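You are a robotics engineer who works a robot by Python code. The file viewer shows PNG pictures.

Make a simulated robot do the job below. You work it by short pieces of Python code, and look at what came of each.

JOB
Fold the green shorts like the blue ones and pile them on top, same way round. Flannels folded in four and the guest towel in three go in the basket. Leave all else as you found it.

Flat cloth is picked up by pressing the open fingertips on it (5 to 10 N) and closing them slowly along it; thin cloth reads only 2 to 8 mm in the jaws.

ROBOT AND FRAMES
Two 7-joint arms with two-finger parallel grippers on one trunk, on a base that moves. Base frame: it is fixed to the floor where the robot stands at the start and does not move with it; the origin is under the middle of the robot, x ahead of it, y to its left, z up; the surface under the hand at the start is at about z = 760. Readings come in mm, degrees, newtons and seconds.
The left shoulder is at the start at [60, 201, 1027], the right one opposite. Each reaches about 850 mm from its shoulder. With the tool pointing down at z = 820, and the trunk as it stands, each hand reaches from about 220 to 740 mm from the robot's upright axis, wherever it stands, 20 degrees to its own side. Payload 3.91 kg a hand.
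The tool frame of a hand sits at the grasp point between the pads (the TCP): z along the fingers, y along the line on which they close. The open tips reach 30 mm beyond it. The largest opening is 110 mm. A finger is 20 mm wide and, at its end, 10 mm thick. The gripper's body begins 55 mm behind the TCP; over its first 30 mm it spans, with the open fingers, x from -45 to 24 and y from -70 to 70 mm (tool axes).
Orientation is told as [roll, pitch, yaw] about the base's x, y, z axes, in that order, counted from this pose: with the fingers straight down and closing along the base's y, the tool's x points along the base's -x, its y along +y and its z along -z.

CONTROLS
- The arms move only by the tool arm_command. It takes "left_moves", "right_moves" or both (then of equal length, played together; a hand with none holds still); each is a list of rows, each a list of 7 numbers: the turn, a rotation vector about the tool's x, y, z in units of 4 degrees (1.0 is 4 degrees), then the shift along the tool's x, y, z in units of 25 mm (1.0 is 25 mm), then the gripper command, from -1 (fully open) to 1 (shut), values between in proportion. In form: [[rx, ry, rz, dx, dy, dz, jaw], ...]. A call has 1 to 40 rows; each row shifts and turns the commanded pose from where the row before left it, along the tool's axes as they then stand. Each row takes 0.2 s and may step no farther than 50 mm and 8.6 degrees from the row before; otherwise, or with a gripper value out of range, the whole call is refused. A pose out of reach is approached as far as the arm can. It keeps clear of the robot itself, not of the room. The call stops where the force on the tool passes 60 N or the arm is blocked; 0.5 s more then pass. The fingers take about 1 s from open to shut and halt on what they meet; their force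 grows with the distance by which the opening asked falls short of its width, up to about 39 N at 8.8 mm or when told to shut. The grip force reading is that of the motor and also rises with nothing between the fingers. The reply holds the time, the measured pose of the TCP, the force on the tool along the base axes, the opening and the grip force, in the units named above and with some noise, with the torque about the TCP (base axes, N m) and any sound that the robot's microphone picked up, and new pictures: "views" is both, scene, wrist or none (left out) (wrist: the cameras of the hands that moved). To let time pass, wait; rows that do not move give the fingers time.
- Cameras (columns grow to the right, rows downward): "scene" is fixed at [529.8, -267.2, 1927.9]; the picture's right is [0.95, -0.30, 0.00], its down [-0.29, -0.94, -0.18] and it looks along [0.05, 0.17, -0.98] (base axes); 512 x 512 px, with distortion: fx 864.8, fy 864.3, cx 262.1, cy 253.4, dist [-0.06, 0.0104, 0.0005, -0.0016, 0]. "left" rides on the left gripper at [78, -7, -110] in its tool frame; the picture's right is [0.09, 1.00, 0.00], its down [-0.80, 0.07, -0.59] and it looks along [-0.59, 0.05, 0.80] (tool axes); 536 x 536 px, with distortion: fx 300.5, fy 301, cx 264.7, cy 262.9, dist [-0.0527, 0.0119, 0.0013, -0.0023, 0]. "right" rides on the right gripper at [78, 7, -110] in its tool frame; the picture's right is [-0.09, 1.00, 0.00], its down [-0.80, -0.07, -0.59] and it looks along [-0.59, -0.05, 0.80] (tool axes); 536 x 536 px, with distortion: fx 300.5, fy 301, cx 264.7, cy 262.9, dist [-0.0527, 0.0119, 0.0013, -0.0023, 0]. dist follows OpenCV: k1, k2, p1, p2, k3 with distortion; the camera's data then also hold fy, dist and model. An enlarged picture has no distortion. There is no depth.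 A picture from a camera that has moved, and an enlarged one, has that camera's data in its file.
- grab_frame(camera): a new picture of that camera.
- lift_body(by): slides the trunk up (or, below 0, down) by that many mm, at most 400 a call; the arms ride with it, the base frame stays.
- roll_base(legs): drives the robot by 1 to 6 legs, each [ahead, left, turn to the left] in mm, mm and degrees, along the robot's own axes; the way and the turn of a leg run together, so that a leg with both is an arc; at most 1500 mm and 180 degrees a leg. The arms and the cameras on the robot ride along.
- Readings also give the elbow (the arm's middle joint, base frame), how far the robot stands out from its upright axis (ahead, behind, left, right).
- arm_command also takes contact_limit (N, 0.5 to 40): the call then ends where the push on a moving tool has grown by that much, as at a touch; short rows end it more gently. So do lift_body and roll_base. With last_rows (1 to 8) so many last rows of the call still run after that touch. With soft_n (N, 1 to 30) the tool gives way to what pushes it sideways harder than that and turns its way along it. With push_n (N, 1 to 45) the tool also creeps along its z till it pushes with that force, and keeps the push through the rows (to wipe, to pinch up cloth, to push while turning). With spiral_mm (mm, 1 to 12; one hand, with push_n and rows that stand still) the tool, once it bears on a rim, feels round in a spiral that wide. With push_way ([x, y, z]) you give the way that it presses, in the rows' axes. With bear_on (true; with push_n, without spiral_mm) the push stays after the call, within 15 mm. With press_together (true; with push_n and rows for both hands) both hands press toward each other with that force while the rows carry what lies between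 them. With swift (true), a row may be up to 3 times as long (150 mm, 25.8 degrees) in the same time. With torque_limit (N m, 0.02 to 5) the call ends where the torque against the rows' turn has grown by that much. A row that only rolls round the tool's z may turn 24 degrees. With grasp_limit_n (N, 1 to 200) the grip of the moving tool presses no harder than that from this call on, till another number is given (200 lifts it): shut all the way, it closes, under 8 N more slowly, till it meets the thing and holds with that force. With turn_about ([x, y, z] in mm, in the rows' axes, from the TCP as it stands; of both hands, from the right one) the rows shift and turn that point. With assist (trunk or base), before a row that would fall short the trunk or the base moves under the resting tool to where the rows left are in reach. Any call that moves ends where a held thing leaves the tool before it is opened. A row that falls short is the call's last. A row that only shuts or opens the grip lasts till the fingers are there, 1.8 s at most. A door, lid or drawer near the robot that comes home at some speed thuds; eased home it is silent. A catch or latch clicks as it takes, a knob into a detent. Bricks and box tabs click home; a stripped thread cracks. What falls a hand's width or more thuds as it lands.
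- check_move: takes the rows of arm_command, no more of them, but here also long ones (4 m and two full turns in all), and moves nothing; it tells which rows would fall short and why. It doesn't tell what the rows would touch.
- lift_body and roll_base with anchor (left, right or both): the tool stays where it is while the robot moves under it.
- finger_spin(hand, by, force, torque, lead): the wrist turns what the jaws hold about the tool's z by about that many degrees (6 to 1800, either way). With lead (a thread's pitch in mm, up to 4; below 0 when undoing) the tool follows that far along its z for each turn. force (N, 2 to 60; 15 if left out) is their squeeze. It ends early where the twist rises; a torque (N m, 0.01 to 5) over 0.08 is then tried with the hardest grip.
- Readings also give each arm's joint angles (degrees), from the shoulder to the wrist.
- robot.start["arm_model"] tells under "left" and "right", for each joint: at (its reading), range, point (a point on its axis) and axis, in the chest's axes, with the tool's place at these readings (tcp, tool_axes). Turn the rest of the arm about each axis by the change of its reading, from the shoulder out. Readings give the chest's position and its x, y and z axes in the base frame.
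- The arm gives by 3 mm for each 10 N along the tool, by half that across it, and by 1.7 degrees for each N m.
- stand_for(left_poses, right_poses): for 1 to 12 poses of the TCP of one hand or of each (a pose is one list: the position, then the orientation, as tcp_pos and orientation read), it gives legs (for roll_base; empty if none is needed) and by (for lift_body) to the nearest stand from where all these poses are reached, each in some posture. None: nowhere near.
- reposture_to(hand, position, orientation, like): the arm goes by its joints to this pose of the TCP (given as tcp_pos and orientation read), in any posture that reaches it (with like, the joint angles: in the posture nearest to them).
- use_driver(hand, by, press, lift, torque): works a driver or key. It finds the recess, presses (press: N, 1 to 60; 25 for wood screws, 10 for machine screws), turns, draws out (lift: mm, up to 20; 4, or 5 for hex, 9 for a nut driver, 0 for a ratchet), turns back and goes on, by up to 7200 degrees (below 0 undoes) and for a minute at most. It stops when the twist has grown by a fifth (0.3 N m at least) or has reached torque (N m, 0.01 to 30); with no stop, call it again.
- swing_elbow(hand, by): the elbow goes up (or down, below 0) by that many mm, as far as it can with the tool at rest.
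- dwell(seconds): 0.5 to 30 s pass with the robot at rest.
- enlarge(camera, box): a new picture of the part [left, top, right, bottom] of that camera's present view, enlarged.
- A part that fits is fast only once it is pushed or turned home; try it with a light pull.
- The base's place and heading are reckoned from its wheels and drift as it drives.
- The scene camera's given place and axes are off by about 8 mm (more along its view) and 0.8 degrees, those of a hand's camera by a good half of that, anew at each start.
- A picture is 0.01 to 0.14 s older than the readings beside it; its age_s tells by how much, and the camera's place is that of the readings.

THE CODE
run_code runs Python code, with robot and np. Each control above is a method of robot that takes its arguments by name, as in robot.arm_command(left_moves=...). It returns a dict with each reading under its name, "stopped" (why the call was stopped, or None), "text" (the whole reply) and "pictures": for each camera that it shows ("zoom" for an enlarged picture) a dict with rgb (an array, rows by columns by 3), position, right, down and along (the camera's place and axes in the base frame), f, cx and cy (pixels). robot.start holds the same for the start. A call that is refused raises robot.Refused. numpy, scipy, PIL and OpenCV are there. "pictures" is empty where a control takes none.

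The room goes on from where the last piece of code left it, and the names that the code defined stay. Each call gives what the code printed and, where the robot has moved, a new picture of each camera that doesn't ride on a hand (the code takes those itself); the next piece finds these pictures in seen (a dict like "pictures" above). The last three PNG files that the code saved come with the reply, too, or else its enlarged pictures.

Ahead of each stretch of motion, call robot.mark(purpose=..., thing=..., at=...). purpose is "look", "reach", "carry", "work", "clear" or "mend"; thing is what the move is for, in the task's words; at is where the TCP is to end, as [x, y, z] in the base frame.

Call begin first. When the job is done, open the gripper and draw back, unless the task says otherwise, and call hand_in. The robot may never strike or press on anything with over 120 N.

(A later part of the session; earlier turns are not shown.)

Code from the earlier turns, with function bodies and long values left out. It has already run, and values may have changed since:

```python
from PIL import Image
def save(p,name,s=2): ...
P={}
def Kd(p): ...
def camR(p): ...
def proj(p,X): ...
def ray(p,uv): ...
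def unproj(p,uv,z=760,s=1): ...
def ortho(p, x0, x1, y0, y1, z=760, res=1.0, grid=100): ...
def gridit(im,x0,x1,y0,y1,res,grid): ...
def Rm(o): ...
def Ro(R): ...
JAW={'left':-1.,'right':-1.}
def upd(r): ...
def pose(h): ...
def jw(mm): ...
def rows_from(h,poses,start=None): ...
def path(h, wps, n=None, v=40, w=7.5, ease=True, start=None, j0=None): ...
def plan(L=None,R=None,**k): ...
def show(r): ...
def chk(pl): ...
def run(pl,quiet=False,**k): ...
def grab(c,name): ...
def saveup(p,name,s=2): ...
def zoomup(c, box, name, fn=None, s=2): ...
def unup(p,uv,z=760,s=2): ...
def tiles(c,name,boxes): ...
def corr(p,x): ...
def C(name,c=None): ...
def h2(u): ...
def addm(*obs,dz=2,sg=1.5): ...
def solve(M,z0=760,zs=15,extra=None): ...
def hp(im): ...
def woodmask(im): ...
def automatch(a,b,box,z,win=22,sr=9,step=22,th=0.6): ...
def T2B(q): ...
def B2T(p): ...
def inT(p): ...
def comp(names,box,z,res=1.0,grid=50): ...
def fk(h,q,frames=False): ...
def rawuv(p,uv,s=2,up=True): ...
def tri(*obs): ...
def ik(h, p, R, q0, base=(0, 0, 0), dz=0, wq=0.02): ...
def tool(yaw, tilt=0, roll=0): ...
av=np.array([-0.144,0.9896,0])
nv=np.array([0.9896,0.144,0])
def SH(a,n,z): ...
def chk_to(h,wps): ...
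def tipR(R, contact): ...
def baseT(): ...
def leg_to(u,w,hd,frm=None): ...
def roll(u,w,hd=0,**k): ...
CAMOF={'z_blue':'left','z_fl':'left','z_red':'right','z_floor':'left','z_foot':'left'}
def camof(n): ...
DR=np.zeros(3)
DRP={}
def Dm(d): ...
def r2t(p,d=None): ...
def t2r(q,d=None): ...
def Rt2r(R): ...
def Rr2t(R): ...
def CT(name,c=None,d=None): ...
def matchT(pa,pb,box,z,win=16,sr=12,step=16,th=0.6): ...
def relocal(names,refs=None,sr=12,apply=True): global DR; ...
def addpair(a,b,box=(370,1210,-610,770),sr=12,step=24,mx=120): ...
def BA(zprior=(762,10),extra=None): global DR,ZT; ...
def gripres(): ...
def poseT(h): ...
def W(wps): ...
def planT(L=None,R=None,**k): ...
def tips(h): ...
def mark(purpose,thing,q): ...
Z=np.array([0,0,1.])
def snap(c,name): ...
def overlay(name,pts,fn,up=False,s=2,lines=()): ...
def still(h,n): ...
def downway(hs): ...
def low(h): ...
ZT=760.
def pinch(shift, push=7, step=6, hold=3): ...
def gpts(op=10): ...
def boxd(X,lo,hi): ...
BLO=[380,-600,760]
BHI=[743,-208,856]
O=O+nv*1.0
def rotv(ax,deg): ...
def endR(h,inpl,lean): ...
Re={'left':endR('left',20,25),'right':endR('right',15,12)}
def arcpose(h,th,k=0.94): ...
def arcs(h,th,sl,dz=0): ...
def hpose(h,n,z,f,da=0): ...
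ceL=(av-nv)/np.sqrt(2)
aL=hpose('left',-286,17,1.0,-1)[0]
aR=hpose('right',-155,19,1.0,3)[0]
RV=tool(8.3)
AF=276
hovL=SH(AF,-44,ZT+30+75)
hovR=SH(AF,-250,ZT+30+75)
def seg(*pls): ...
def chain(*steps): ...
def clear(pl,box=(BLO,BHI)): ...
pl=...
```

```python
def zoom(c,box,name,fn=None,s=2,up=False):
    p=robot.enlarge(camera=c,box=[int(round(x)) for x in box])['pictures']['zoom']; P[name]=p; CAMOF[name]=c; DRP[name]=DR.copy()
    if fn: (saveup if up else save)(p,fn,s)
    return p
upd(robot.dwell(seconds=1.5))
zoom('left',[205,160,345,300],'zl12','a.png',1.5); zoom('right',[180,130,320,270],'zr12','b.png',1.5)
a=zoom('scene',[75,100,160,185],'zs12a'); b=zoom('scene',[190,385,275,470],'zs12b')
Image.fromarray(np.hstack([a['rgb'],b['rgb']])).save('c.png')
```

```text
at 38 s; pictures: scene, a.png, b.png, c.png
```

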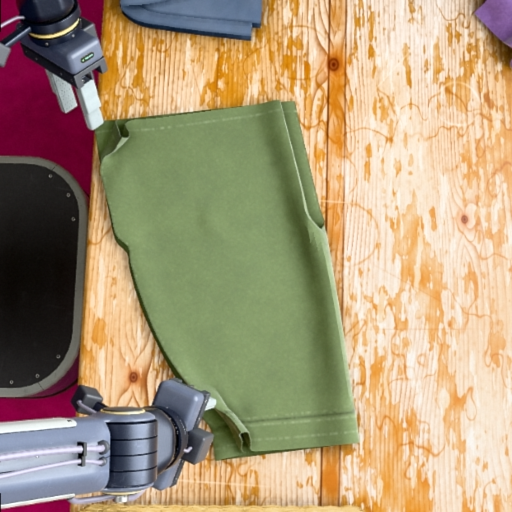

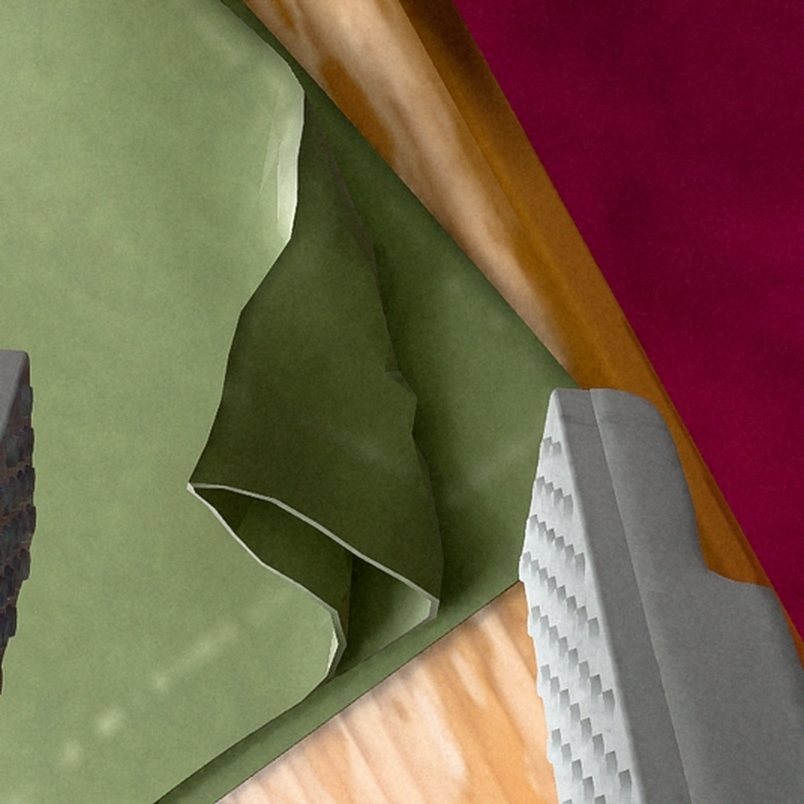

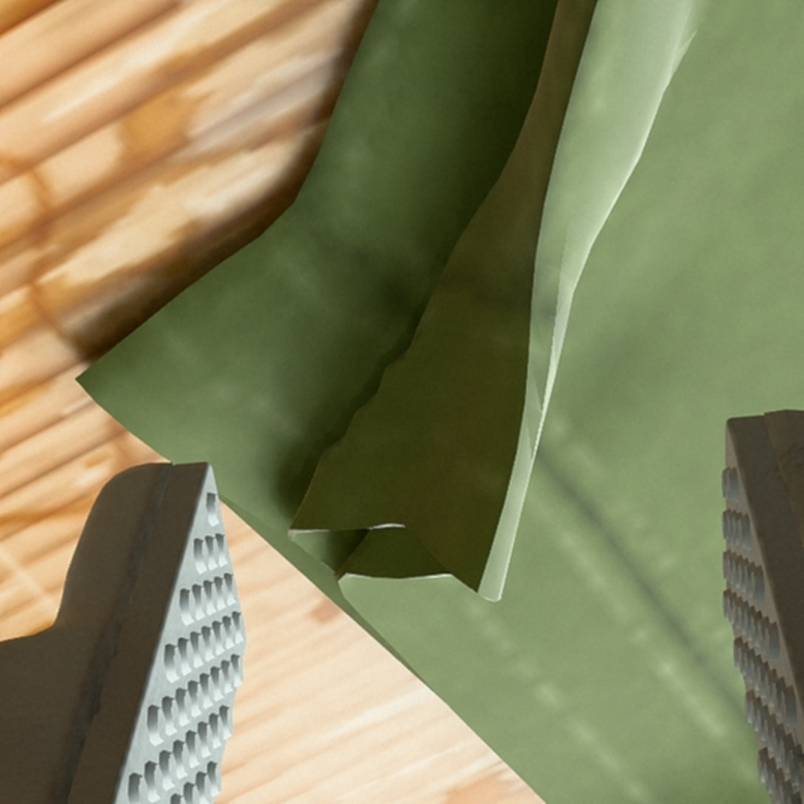

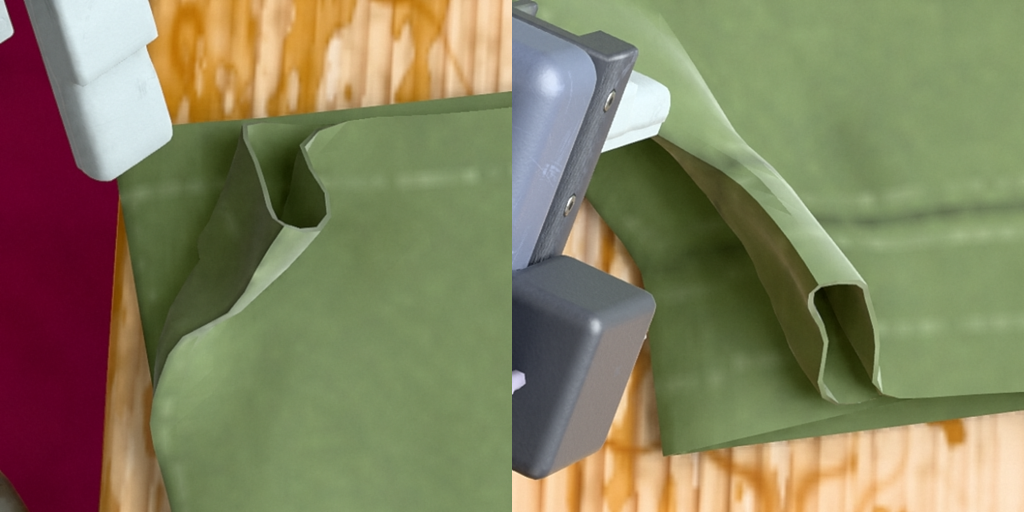

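```python
sa,sb=CT('zs12a'),CT('zs12b'); zl,zr=CT('zl12'),CT('zr12')
for X,e in(tri((sa,[276,222]),(zl,rawuv(zl,[190,487],1.5,False))),tri((sb,[351,285]),(zr,rawuv(zr,[497,600],1.5,False)))): print(X,e,(X-O)@av,(X-O)@nv)
def tipat(q,R): # TCP so that the lowest point of the closed tips is at q's height, tip centre over q
    lo=min((R@np.array([x,y,30]))[2] for x in(-8,8) for y in(-9,9)); c=R@np.array([0,0,30])
    return np.array(q)-np.array([c[0],c[1],lo])
RsL=tool(40,0,0); RsR=tool(-5,0,-22)
c14=jw(13)
L=[(tipat(SH(420,-243,ZT+55),RsL),RsL,c14),(tipat(SH(417,-240,ZT+20),RsL),RsL,c14),(tipat(SH(428,-253,ZT+9),RsL),RsL,c14)]
R=[(tipat(SH(36,-118,ZT+62),RsR),RsR,c14),(tipat(SH(34,-108,ZT+22),RsR),RsR,c14),(tipat(SH(30,-124,ZT+10),RsR),RsR,c14)]
L2=[(tipat(SH(484,-322,ZT+8),RsL),RsL,c14)]; R2=[(tipat(SH(12,-212,ZT+9),RsR),RsR,c14)]
L3=[(tipat(SH(488,-328,ZT+70),RsL),RsL,jw(30))]; R3=[(tipat(SH(30,-222,ZT+70),RsR),RsR,jw(30))]
pl=chain((L,R,dict(v=30)),(L2,R2,dict(v=13,ease=False)),(L3,R3,dict(v=25)))
clear(pl); chk(pl)
mark('mend','green shorts: stroke the curled corners flat',L2[0][0])
r=run(pl,contact_limit=None) if False else run(pl)
snap('left','left13'); snap('right','right13'); save(P['left13'],'a.png'); save(P['right13'],'b.png')
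save(grab('scene','sc13'),'c.png')
```

```text
[406.2 265.7 795.3] [0.6, 0.6] 440.7673980219627 -275.23034672999927
[ 589.7 -121.2  797. ] [0.7, 0.7] 31.485534666127894 -149.29145083354396
left 18 rows; basket 370 min z 770.0
right 18 rows; basket 38 min z 768.0
hands apart 215
every row is in reach
t 42.5 stopped: None
  left [426.9, 179.2, 860.3] [-0.1, 0.0, 21.4] F [-0.1, 0.2, 0.1] open 30.4 gf 0.0 J [-33.1, 28.5, -24.0, 130.4, -18.0, 28.2, 67.2] el [321.0, 287.0, 1337.0]
  right [456.0, -279.8, 861.2] [-21.9, -0.1, -23.3] F [-0.1, -0.4, 0.0] open 29.8 gf 0.1 J [-15.9, 45.0, -21.3, 93.7, -35.5, 51.4, 30.2] el [273.0, -163.0, 1274.0]
  base [69.2, 139.4, -17.9] trunk [-471.0, 119.0] out [560.0, 290.0, 300.0, 310.0]
at 43 s; pictures: scene, a.png, b.png, c.png
```

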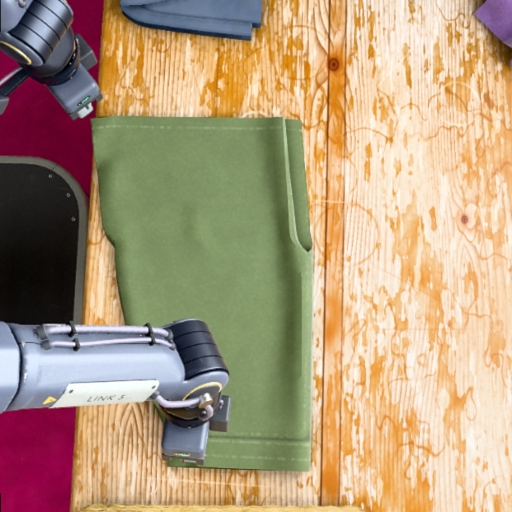

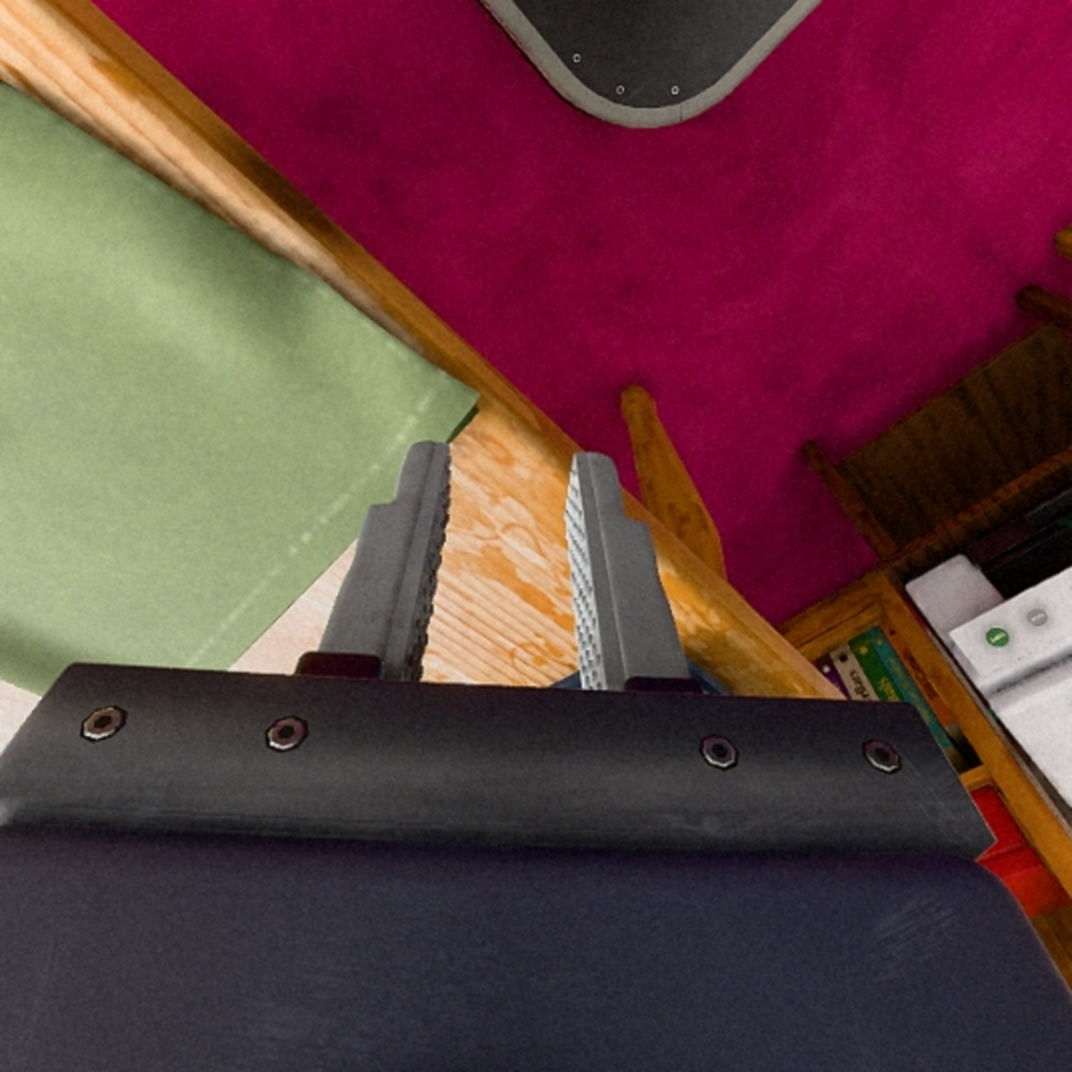

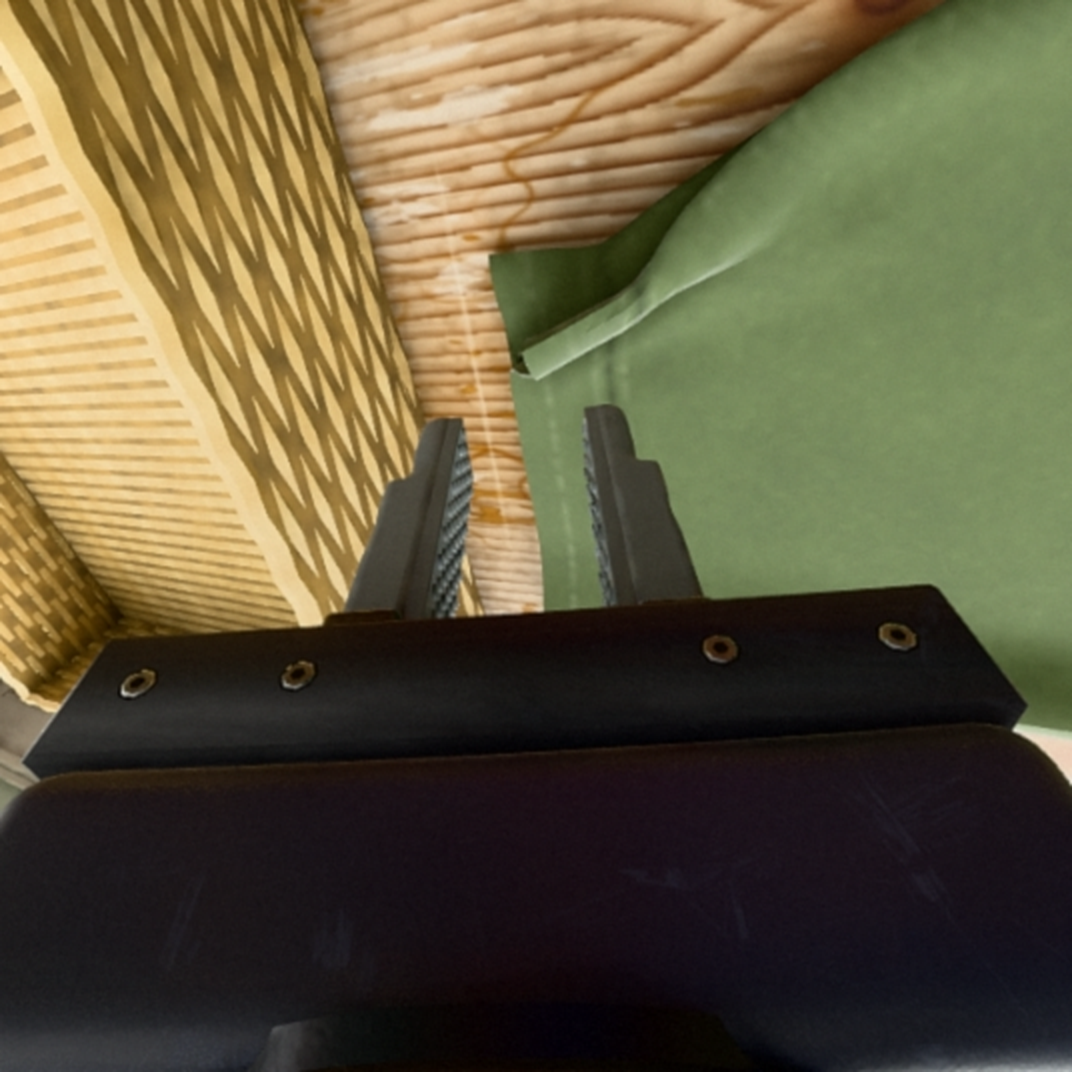

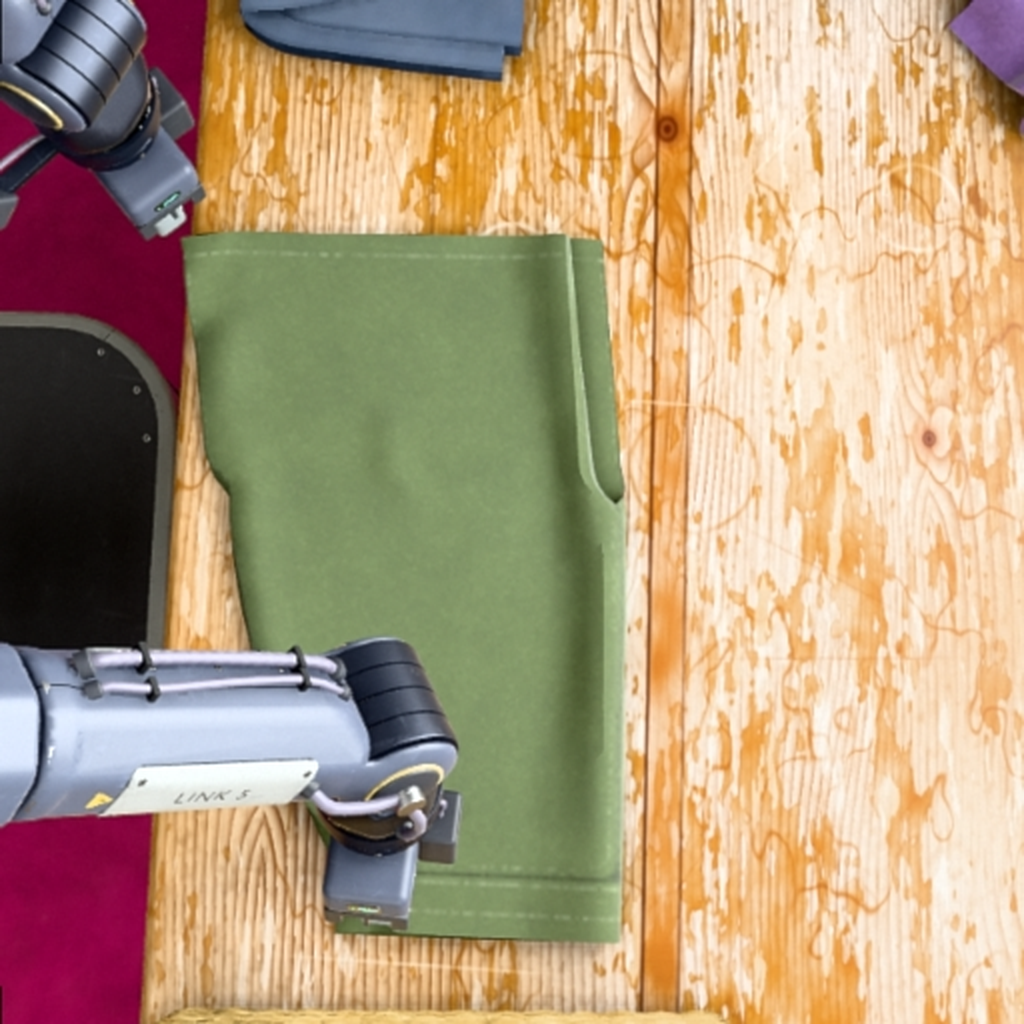

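```python
c=CT('sc13')
pts=unproj(c,[[621,941],[335,933],[185,238],[602,240],[568,236],[617,500],[229,492],[214,470],[240,590]],ZT+6,s=2); print(pts)
v1=pts[3]-pts[2]; v2=pts[0]-pts[1]; print(np.degrees(np.arctan2(v1[1],v1[0])),np.degrees(np.arctan2(v2[1],v2[0])))
ang=np.arctan2(v1[1]+v2[1],v1[0]+v2[0]); nv=np.array([np.cos(ang),np.sin(ang),0]); av=np.array([-nv[1],nv[0],0]); O=pts[0]*[1,1,0]
print(np.degrees(ang),np.c_[(pts-O)@av,(pts-O)@nv])
zb=CT('z_blue'); zl=CT('zl0'); zs=CT('zs0')
print('pile corner',tri((zb,rawuv(zb,[1027,393])),(zl,rawuv(zl,[1009,428])),(zs,h2([850,274]))))
print('pile corner2',tri((zb,rawuv(zb,[987,348])),(zl,rawuv(zl,[977,380])),(zs,h2([910,196]))))
print('pile fold corner',tri((zb,rawuv(zb,[846,906])),(zl,rawuv(zl,[503,853])),(zs,h2([78,92]))))
print('waist corner',tri((zb,rawuv(zb,[798,168])),(CT('left2'),rawuv(P['left2'],[443,1050])),(CT('z_fl'),rawuv(P['z_fl'],[450,853]))))
for z in(786,790): print(z,unup(zb,[[62,676],[846,906],[423,96],[798,168],[785,245],[805,310]],z))
```

```text
[[ 671.5 -169.4  766. ]
 [ 485.3 -169.   766. ]
 [ 360.   299.2  766. ]
 [ 650.2  306.3  766. ]
 [ 626.4  308.5  766. ]
 [ 663.6  122.4  766. ]
 [ 400.8  120.4  766. ]
 [ 389.8  135.3  766. ]
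 [ 411.9   53.9  766. ]]
1.4085703250479928 -0.12679834457168482
0.8086193876313631 [[   0.     0. ]
 [   3.  -186.2]
 [ 472.9 -304.9]
 [ 476.   -14.7]
 [ 478.5  -38.4]
 [ 291.9   -3.8]
 [ 293.6 -266.6]
 [ 308.6 -277.4]
 [ 226.9 -256.5]]
pile corner (array([577.2, 425.4, 774.9]), [0.5, 0.7, 0.6])
pile corner2 (array([591.1, 444. , 777.8]), [0.3, 0.5, 0.4])
pile fold corner (array([394.6, 460.8, 783.5]), [0.8, 1.2, 1.3])
waist corner (array([657.4, 540.8, 786.5]), [1.4, 1.5, 0.9])
786 [[399.8 732.3 786. ]
 [393.5 460.1 786. ]
 [661.4 730.9 786. ]
 [658.6 542.2 786. ]
 [616.8 537.5 786. ]
 [587.6 521.2 786. ]]
790 [[398.9 729.9 790. ]
 [392.7 459.9 790. ]
 [658.4 728.5 790. ]
 [655.6 541.4 790. ]
 [614.2 536.7 790. ]
 [585.2 520.5 790. ]]
at 43 s; pictures: none, as the robot has not moved
```

```python
AF=274; RV=tool(0.8); OP=62
gL=SH(AF,-40,ZT+30); gR=SH(AF,-234,ZT+30)
pl=chain(([(gL+Z*85+av*70-nv*60,tool(10),jw(55)),(gL+Z*50,RV,jw(OP)),(gL+Z*14,RV,jw(OP))],[(gR+Z*85-av*90,tool(0,0,-6),jw(55)),(gR+Z*50,RV,jw(OP)),(gR+Z*14,RV,jw(OP))],dict(v=34)))
clear(pl); rr=chk(pl)
```

```text
left 14 rows; basket 256 min z 776.0
right 14 rows; basket 59 min z 776.0
hands apart 17
every row is in reach
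at 43 s; pictures: scene
```

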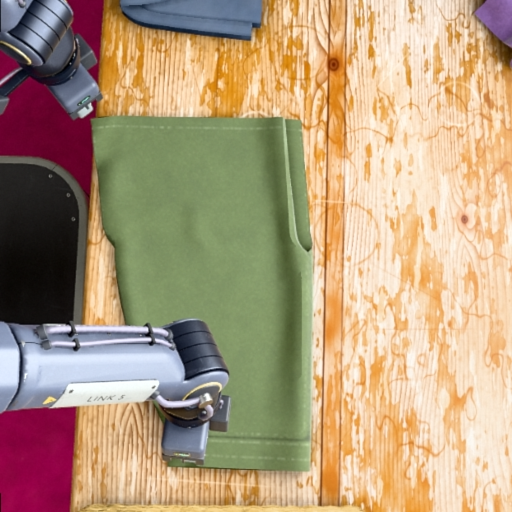

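```python
RVr=tool(0.8,10); gRr=tipR(RVr,SH(AF,-236,ZT))
pl=chain(([(gL+Z*85+av*80-nv*35,tool(10),jw(55)),(gL+Z*50,RV,jw(OP)),(gL+Z*14,RV,jw(OP))],[(gRr+Z*85-av*110,tool(0,7,-8),jw(55)),(gRr+Z*50,RVr,jw(OP)),(gRr+Z*14,RVr,jw(OP))],dict(v=34)))
clear(pl); rr=chk(pl)
mark('reach','green shorts: cross-fold line',gL)
r=run(pl,quiet=True)
def press(hs,n=5,push=7):
    r=upd(robot.arm_command(**{h+'_moves':still(h,n) for h in hs},push_n=push,push_way=downway(hs))); show(r); print({h:(tips(h),round(low(h),1)) for h in hs}); return r
r=press(['left','right'],push=8)
snap('left','left14'); snap('right','right14'); saveup(P['left14'],'a.png'); saveup(P['right14'],'b.png')
```

```text
left 14 rows; basket 256 min z 776.0
right 14 rows; basket 58 min z 775.6
hands apart 35
every row is in reach
t 48.0 stopped: None
  left [629.4, -100.3, 794.3] [-0.1, 0.0, -17.6] F [0.7, 0.6, 6.9] open 61.5 gf 0.1 J [-24.3, 80.1, -5.0, 43.9, -14.9, 64.7, 31.1] el [441.0, 113.0, 1129.0]
  right [446.6, -41.1, 795.5] [0.0, -9.9, -17.4] F [-1.9, -0.7, 8.0] open 60.7 gf 0.0 J [-35.3, 51.4, -16.4, 114.1, -33.3, 17.4, 54.5] el [288.0, -71.0, 1278.0]
  base [69.2, 139.4, -17.9] trunk [-471.0, 119.0] out [660.0, 290.0, 290.0, 300.0]
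{'left': (array([627.5, 103.3, 764.3]), np.float64(764.3)), 'right': (array([440.5, 101.9, 765.9]), np.float64(764.6))}
at 48 s; pictures: scene, a.png, b.png
```

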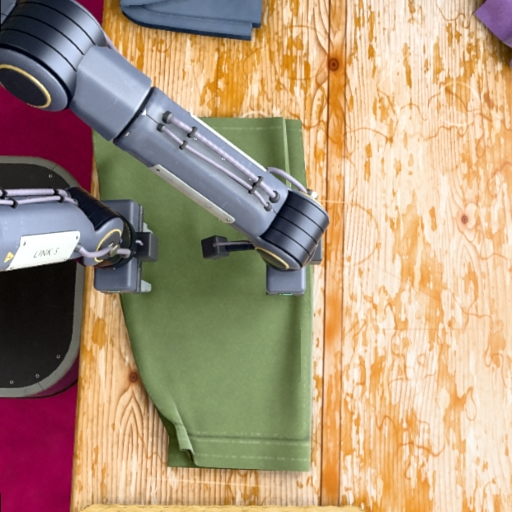

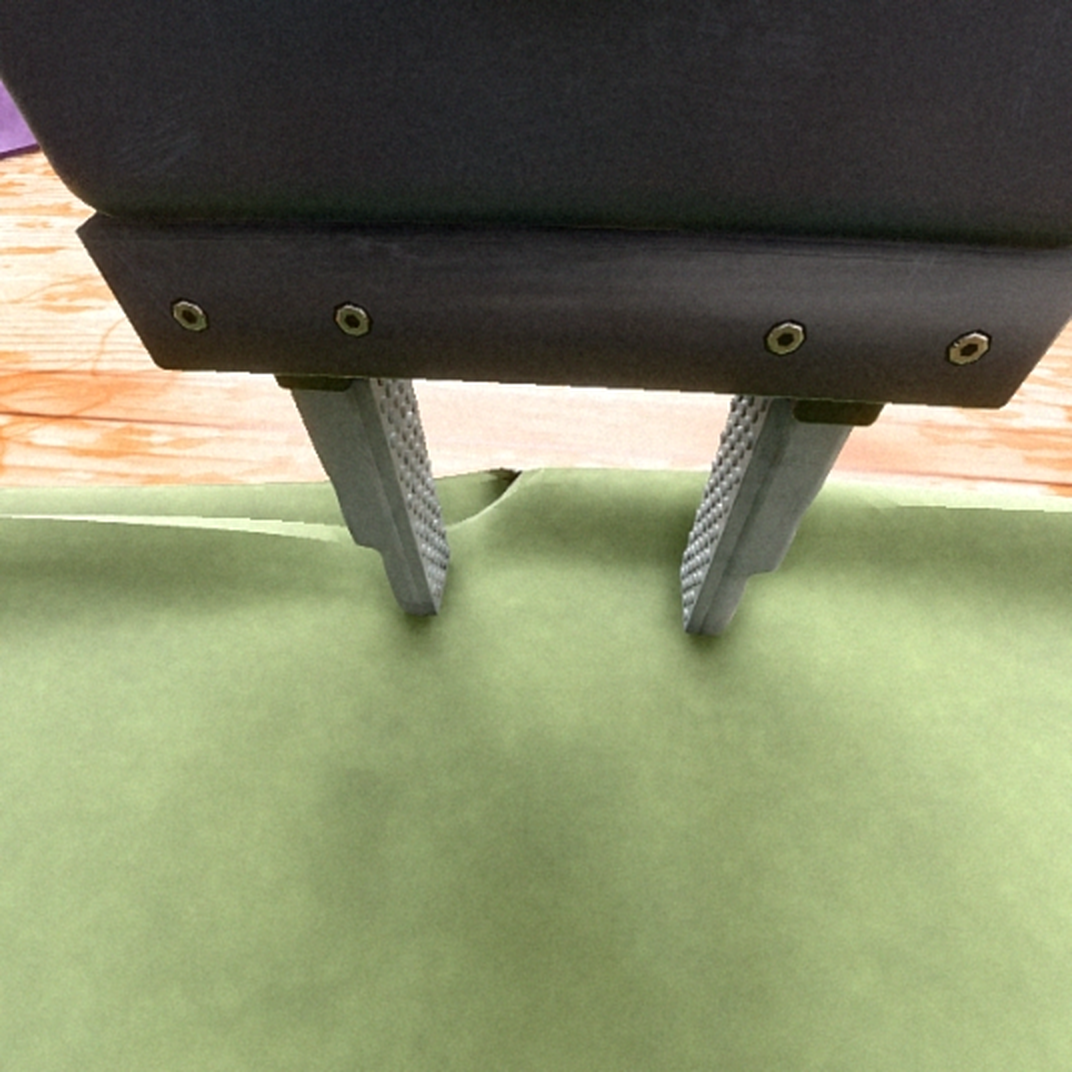

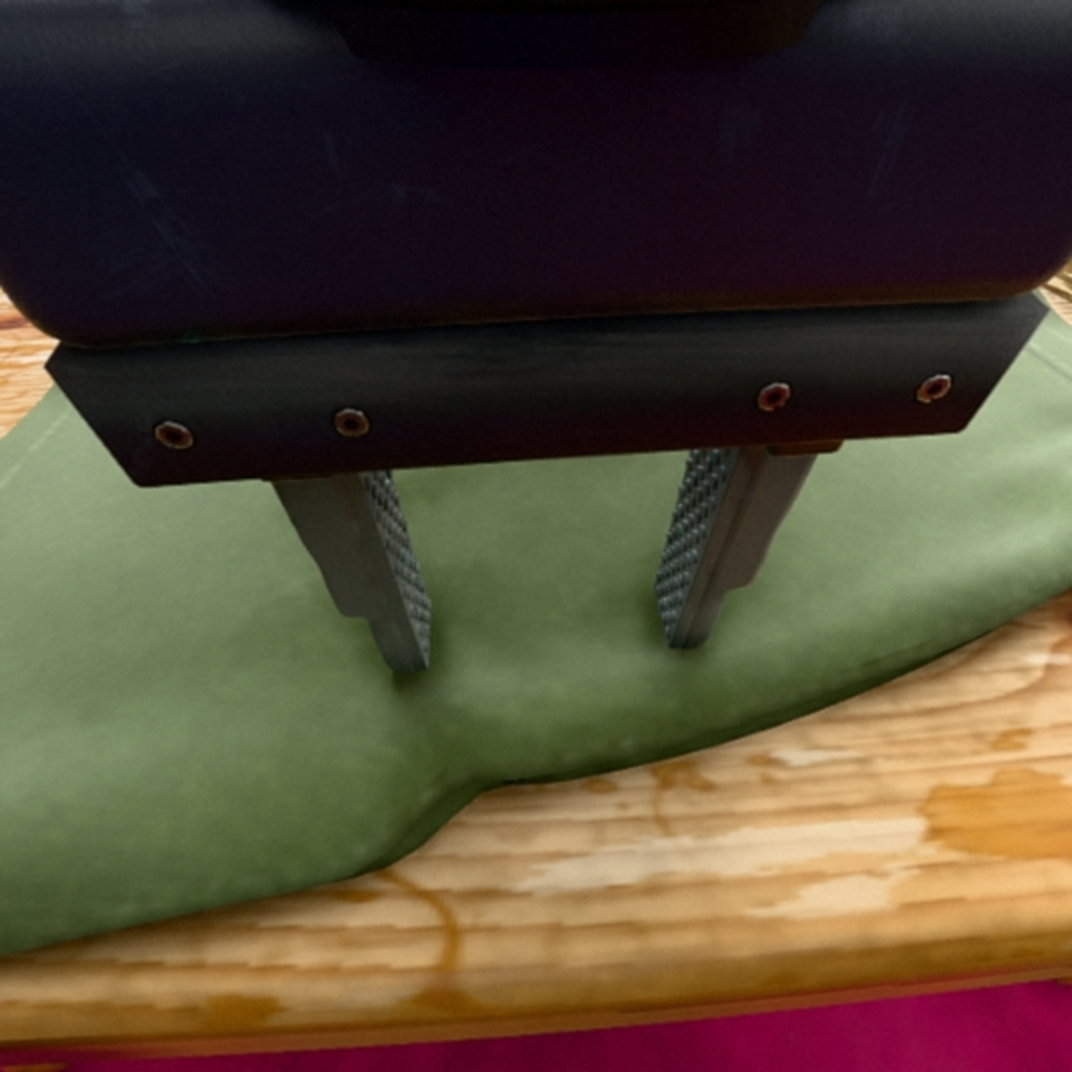

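```python
mark('work','green shorts: pinch up the cross fold',gL)
pinch({'left':[0,0,0],'right':[0,0,0]},push=8,step=5,hold=4)
snap('left','left15'); snap('right','right15'); saveup(P['left15'],'a.png'); saveup(P['right15'],'b.png'); save(grab('scene','sc15'),'c.png')
```

```text
t 59.0 stopped: None
  left [629.6, -99.9, 794.1] [0.0, 0.0, -17.4] F [0.5, 1.6, 8.2] open 10.9 gf 39.1 J [-24.3, 80.2, -5.1, 43.8, -14.8, 64.8, 31.2] el [441.0, 113.0, 1129.0]
  right [447.6, -41.5, 796.7] [-0.1, -10.0, -17.7] F [0.5, -1.6, 7.8] open 8.5 gf 14.9 J [-35.5, 51.3, -16.5, 114.0, -33.0, 17.7, 54.5] el [287.0, -71.0, 1278.0]
  base [69.2, 139.4, -17.9] trunk [-471.0, 119.0] out [660.0, 290.0, 290.0, 300.0]
{'left': (array([627.6, 103.8, 764.1]), np.float64(764.1)), 'right': (array([441.6, 101.8, 767.2]), np.float64(765.8))}
at 59 s; pictures: scene, a.png, b.png, c.png
```

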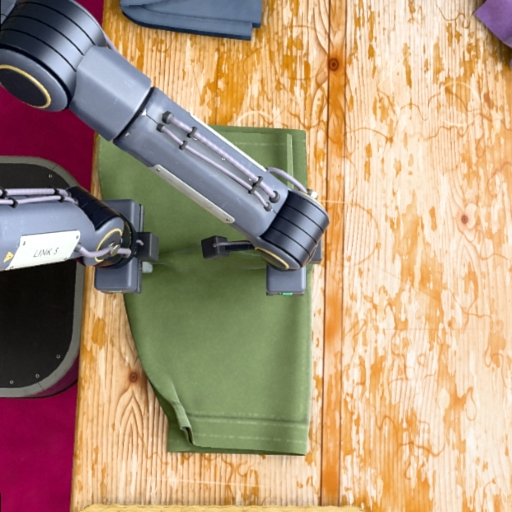

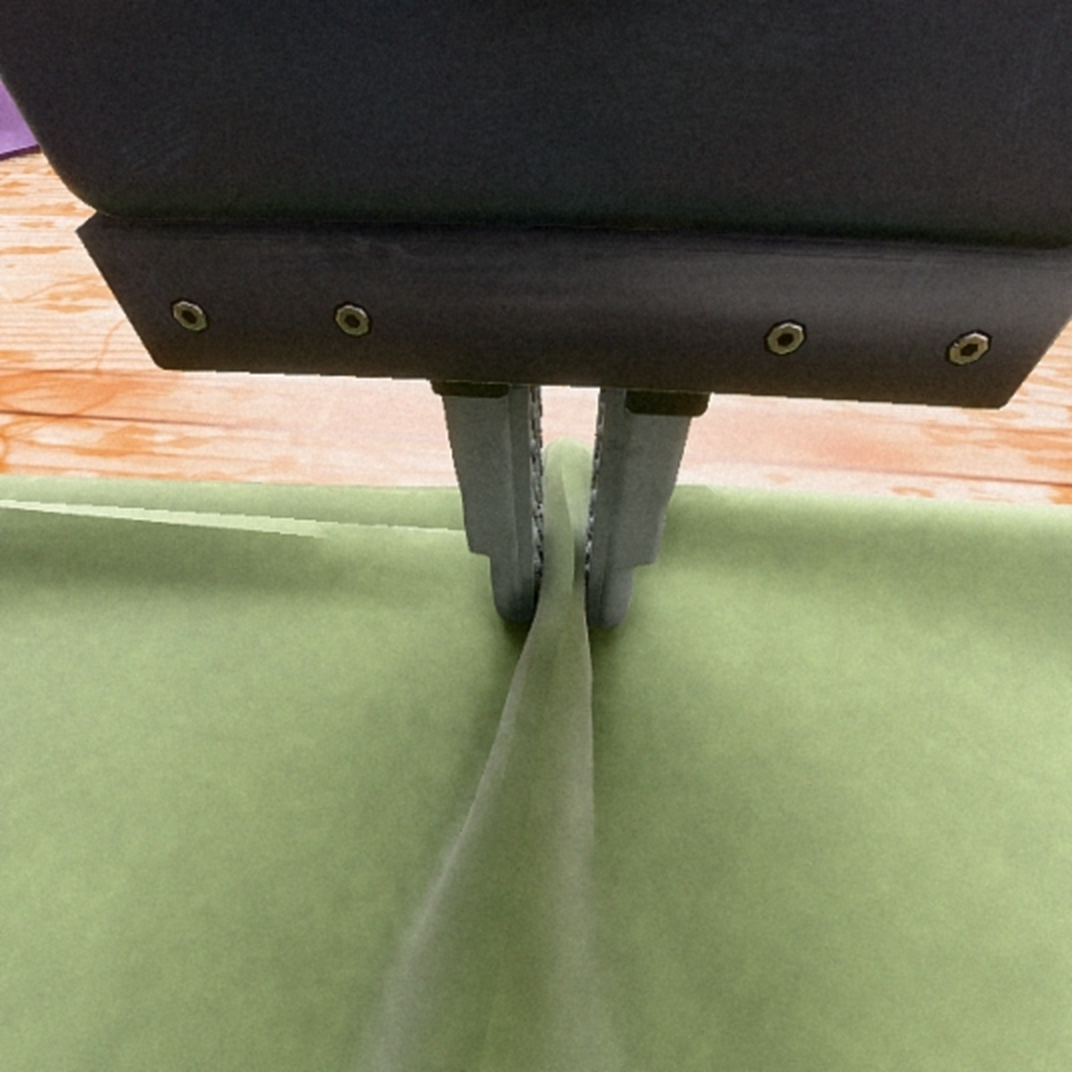

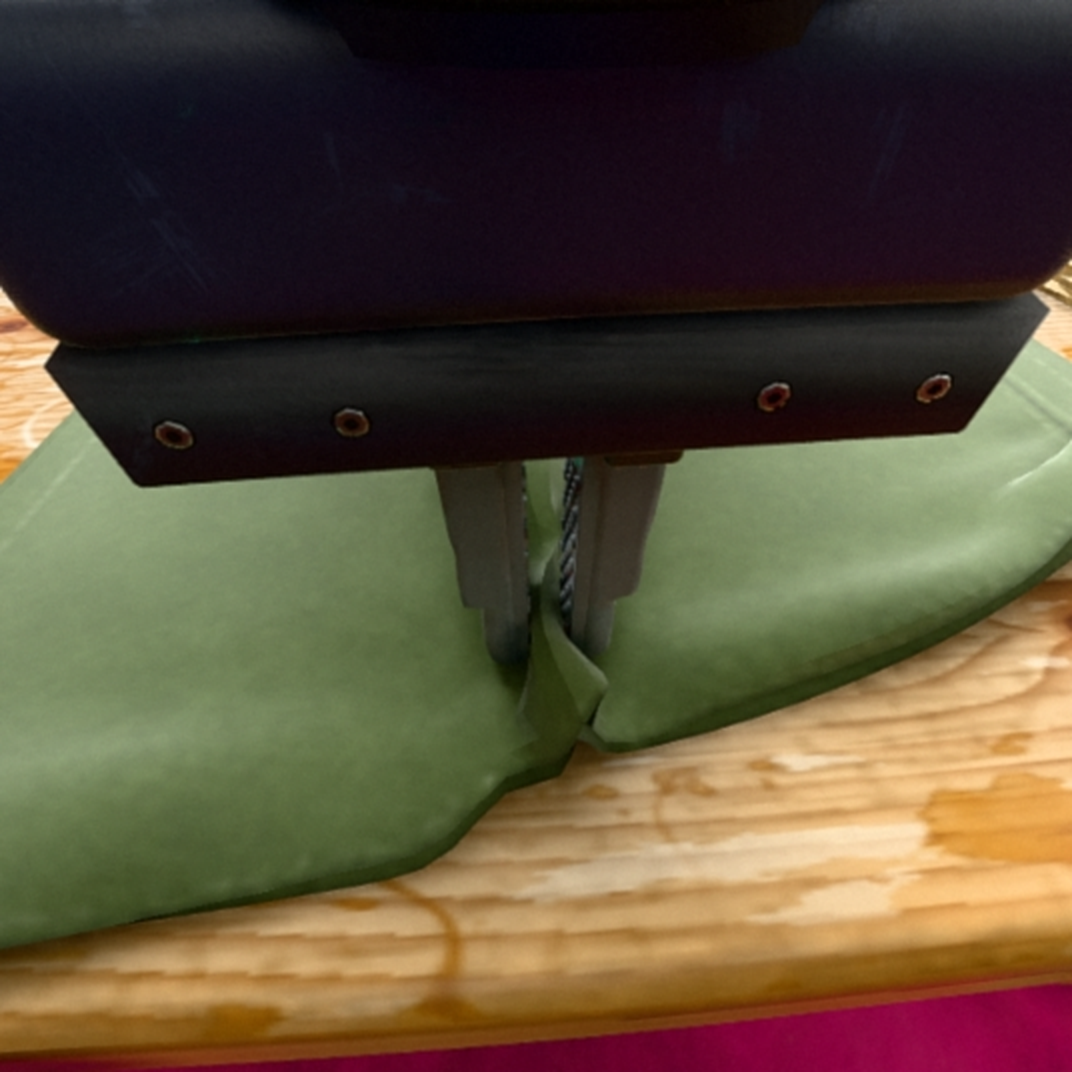

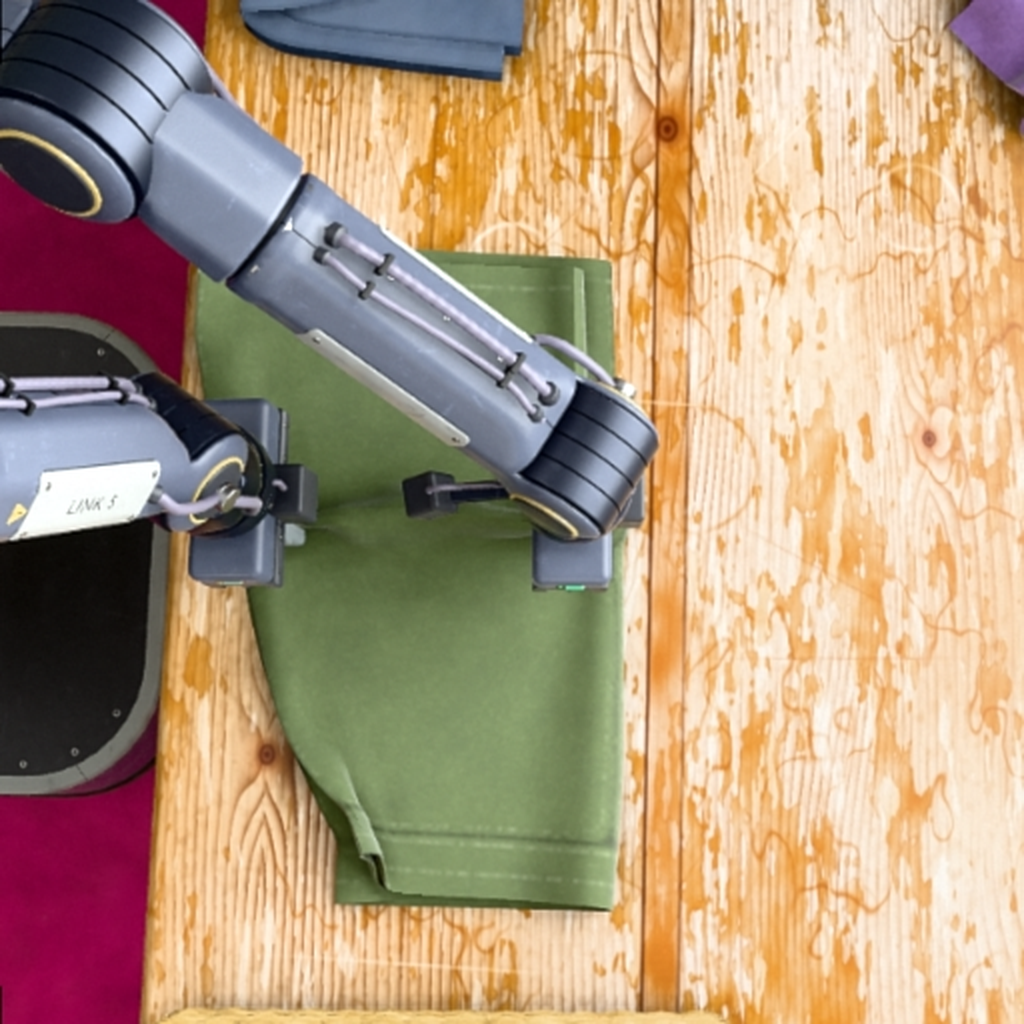

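```python
G0={h:poseT(h) for h in('left','right')}; T0={h:tips(h) for h in G0}; mid0=(T0['left']+T0['right'])/2
def rigid(mid,yaw,tilt=0,sp=0):
    # move the pair of hands as one: tips' midpoint, turn about the vertical, then tilt forward about the line of the tips
    out={}; A=rotv(Z,yaw); line=A@(T0['left']-T0['right']); line[2]=0; line/=np.linalg.norm(line); B=rotv(line,-tilt)
    for h in G0:
        d=T0[h]-mid0; R=B@A@G0[h][1]; t=np.array(mid)+A@d+line*sp/2*(1 if h=='left' else -1); out[h]=(t-R@np.array([0,0,30]),R,None)
    return out
def LR(lst): return [x['left'] for x in lst],[x['right'] for x in lst]
pl=planT(*LR([rigid(mid0+Z*130,0)]),v=22)
mark('carry','green shorts onto the blue ones',[420,595,830])
r=run(pl)
snap('left','left16'); snap('right','right16'); saveup(P['left16'],'a.png'); saveup(P['right16'],'b.png'); save(grab('scene','sc16'),'c.png')
```

```text
t 60.9 stopped: None
  left [629.1, -100.0, 919.8] [0.0, 0.3, -17.4] F [-0.6, 0.1, -1.0] open 9.2 gf 32.6 J [-27.8, 70.3, -4.7, 40.7, -13.8, 78.5, 30.5] el [423.0, 128.0, 1185.0]
  right [447.3, -41.4, 923.6] [-0.1, -9.8, -17.6] F [0.3, -0.2, -0.9] open 8.3 gf 13.8 J [-36.4, 31.9, -9.9, 111.7, -27.0, 40.4, 46.8] el [198.0, -116.0, 1333.0]
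  base [69.2, 139.4, -17.9] trunk [-471.0, 119.0] out [660.0, 290.0, 300.0, 300.0]
at 61 s; pictures: scene, a.png, b.png, c.png
```

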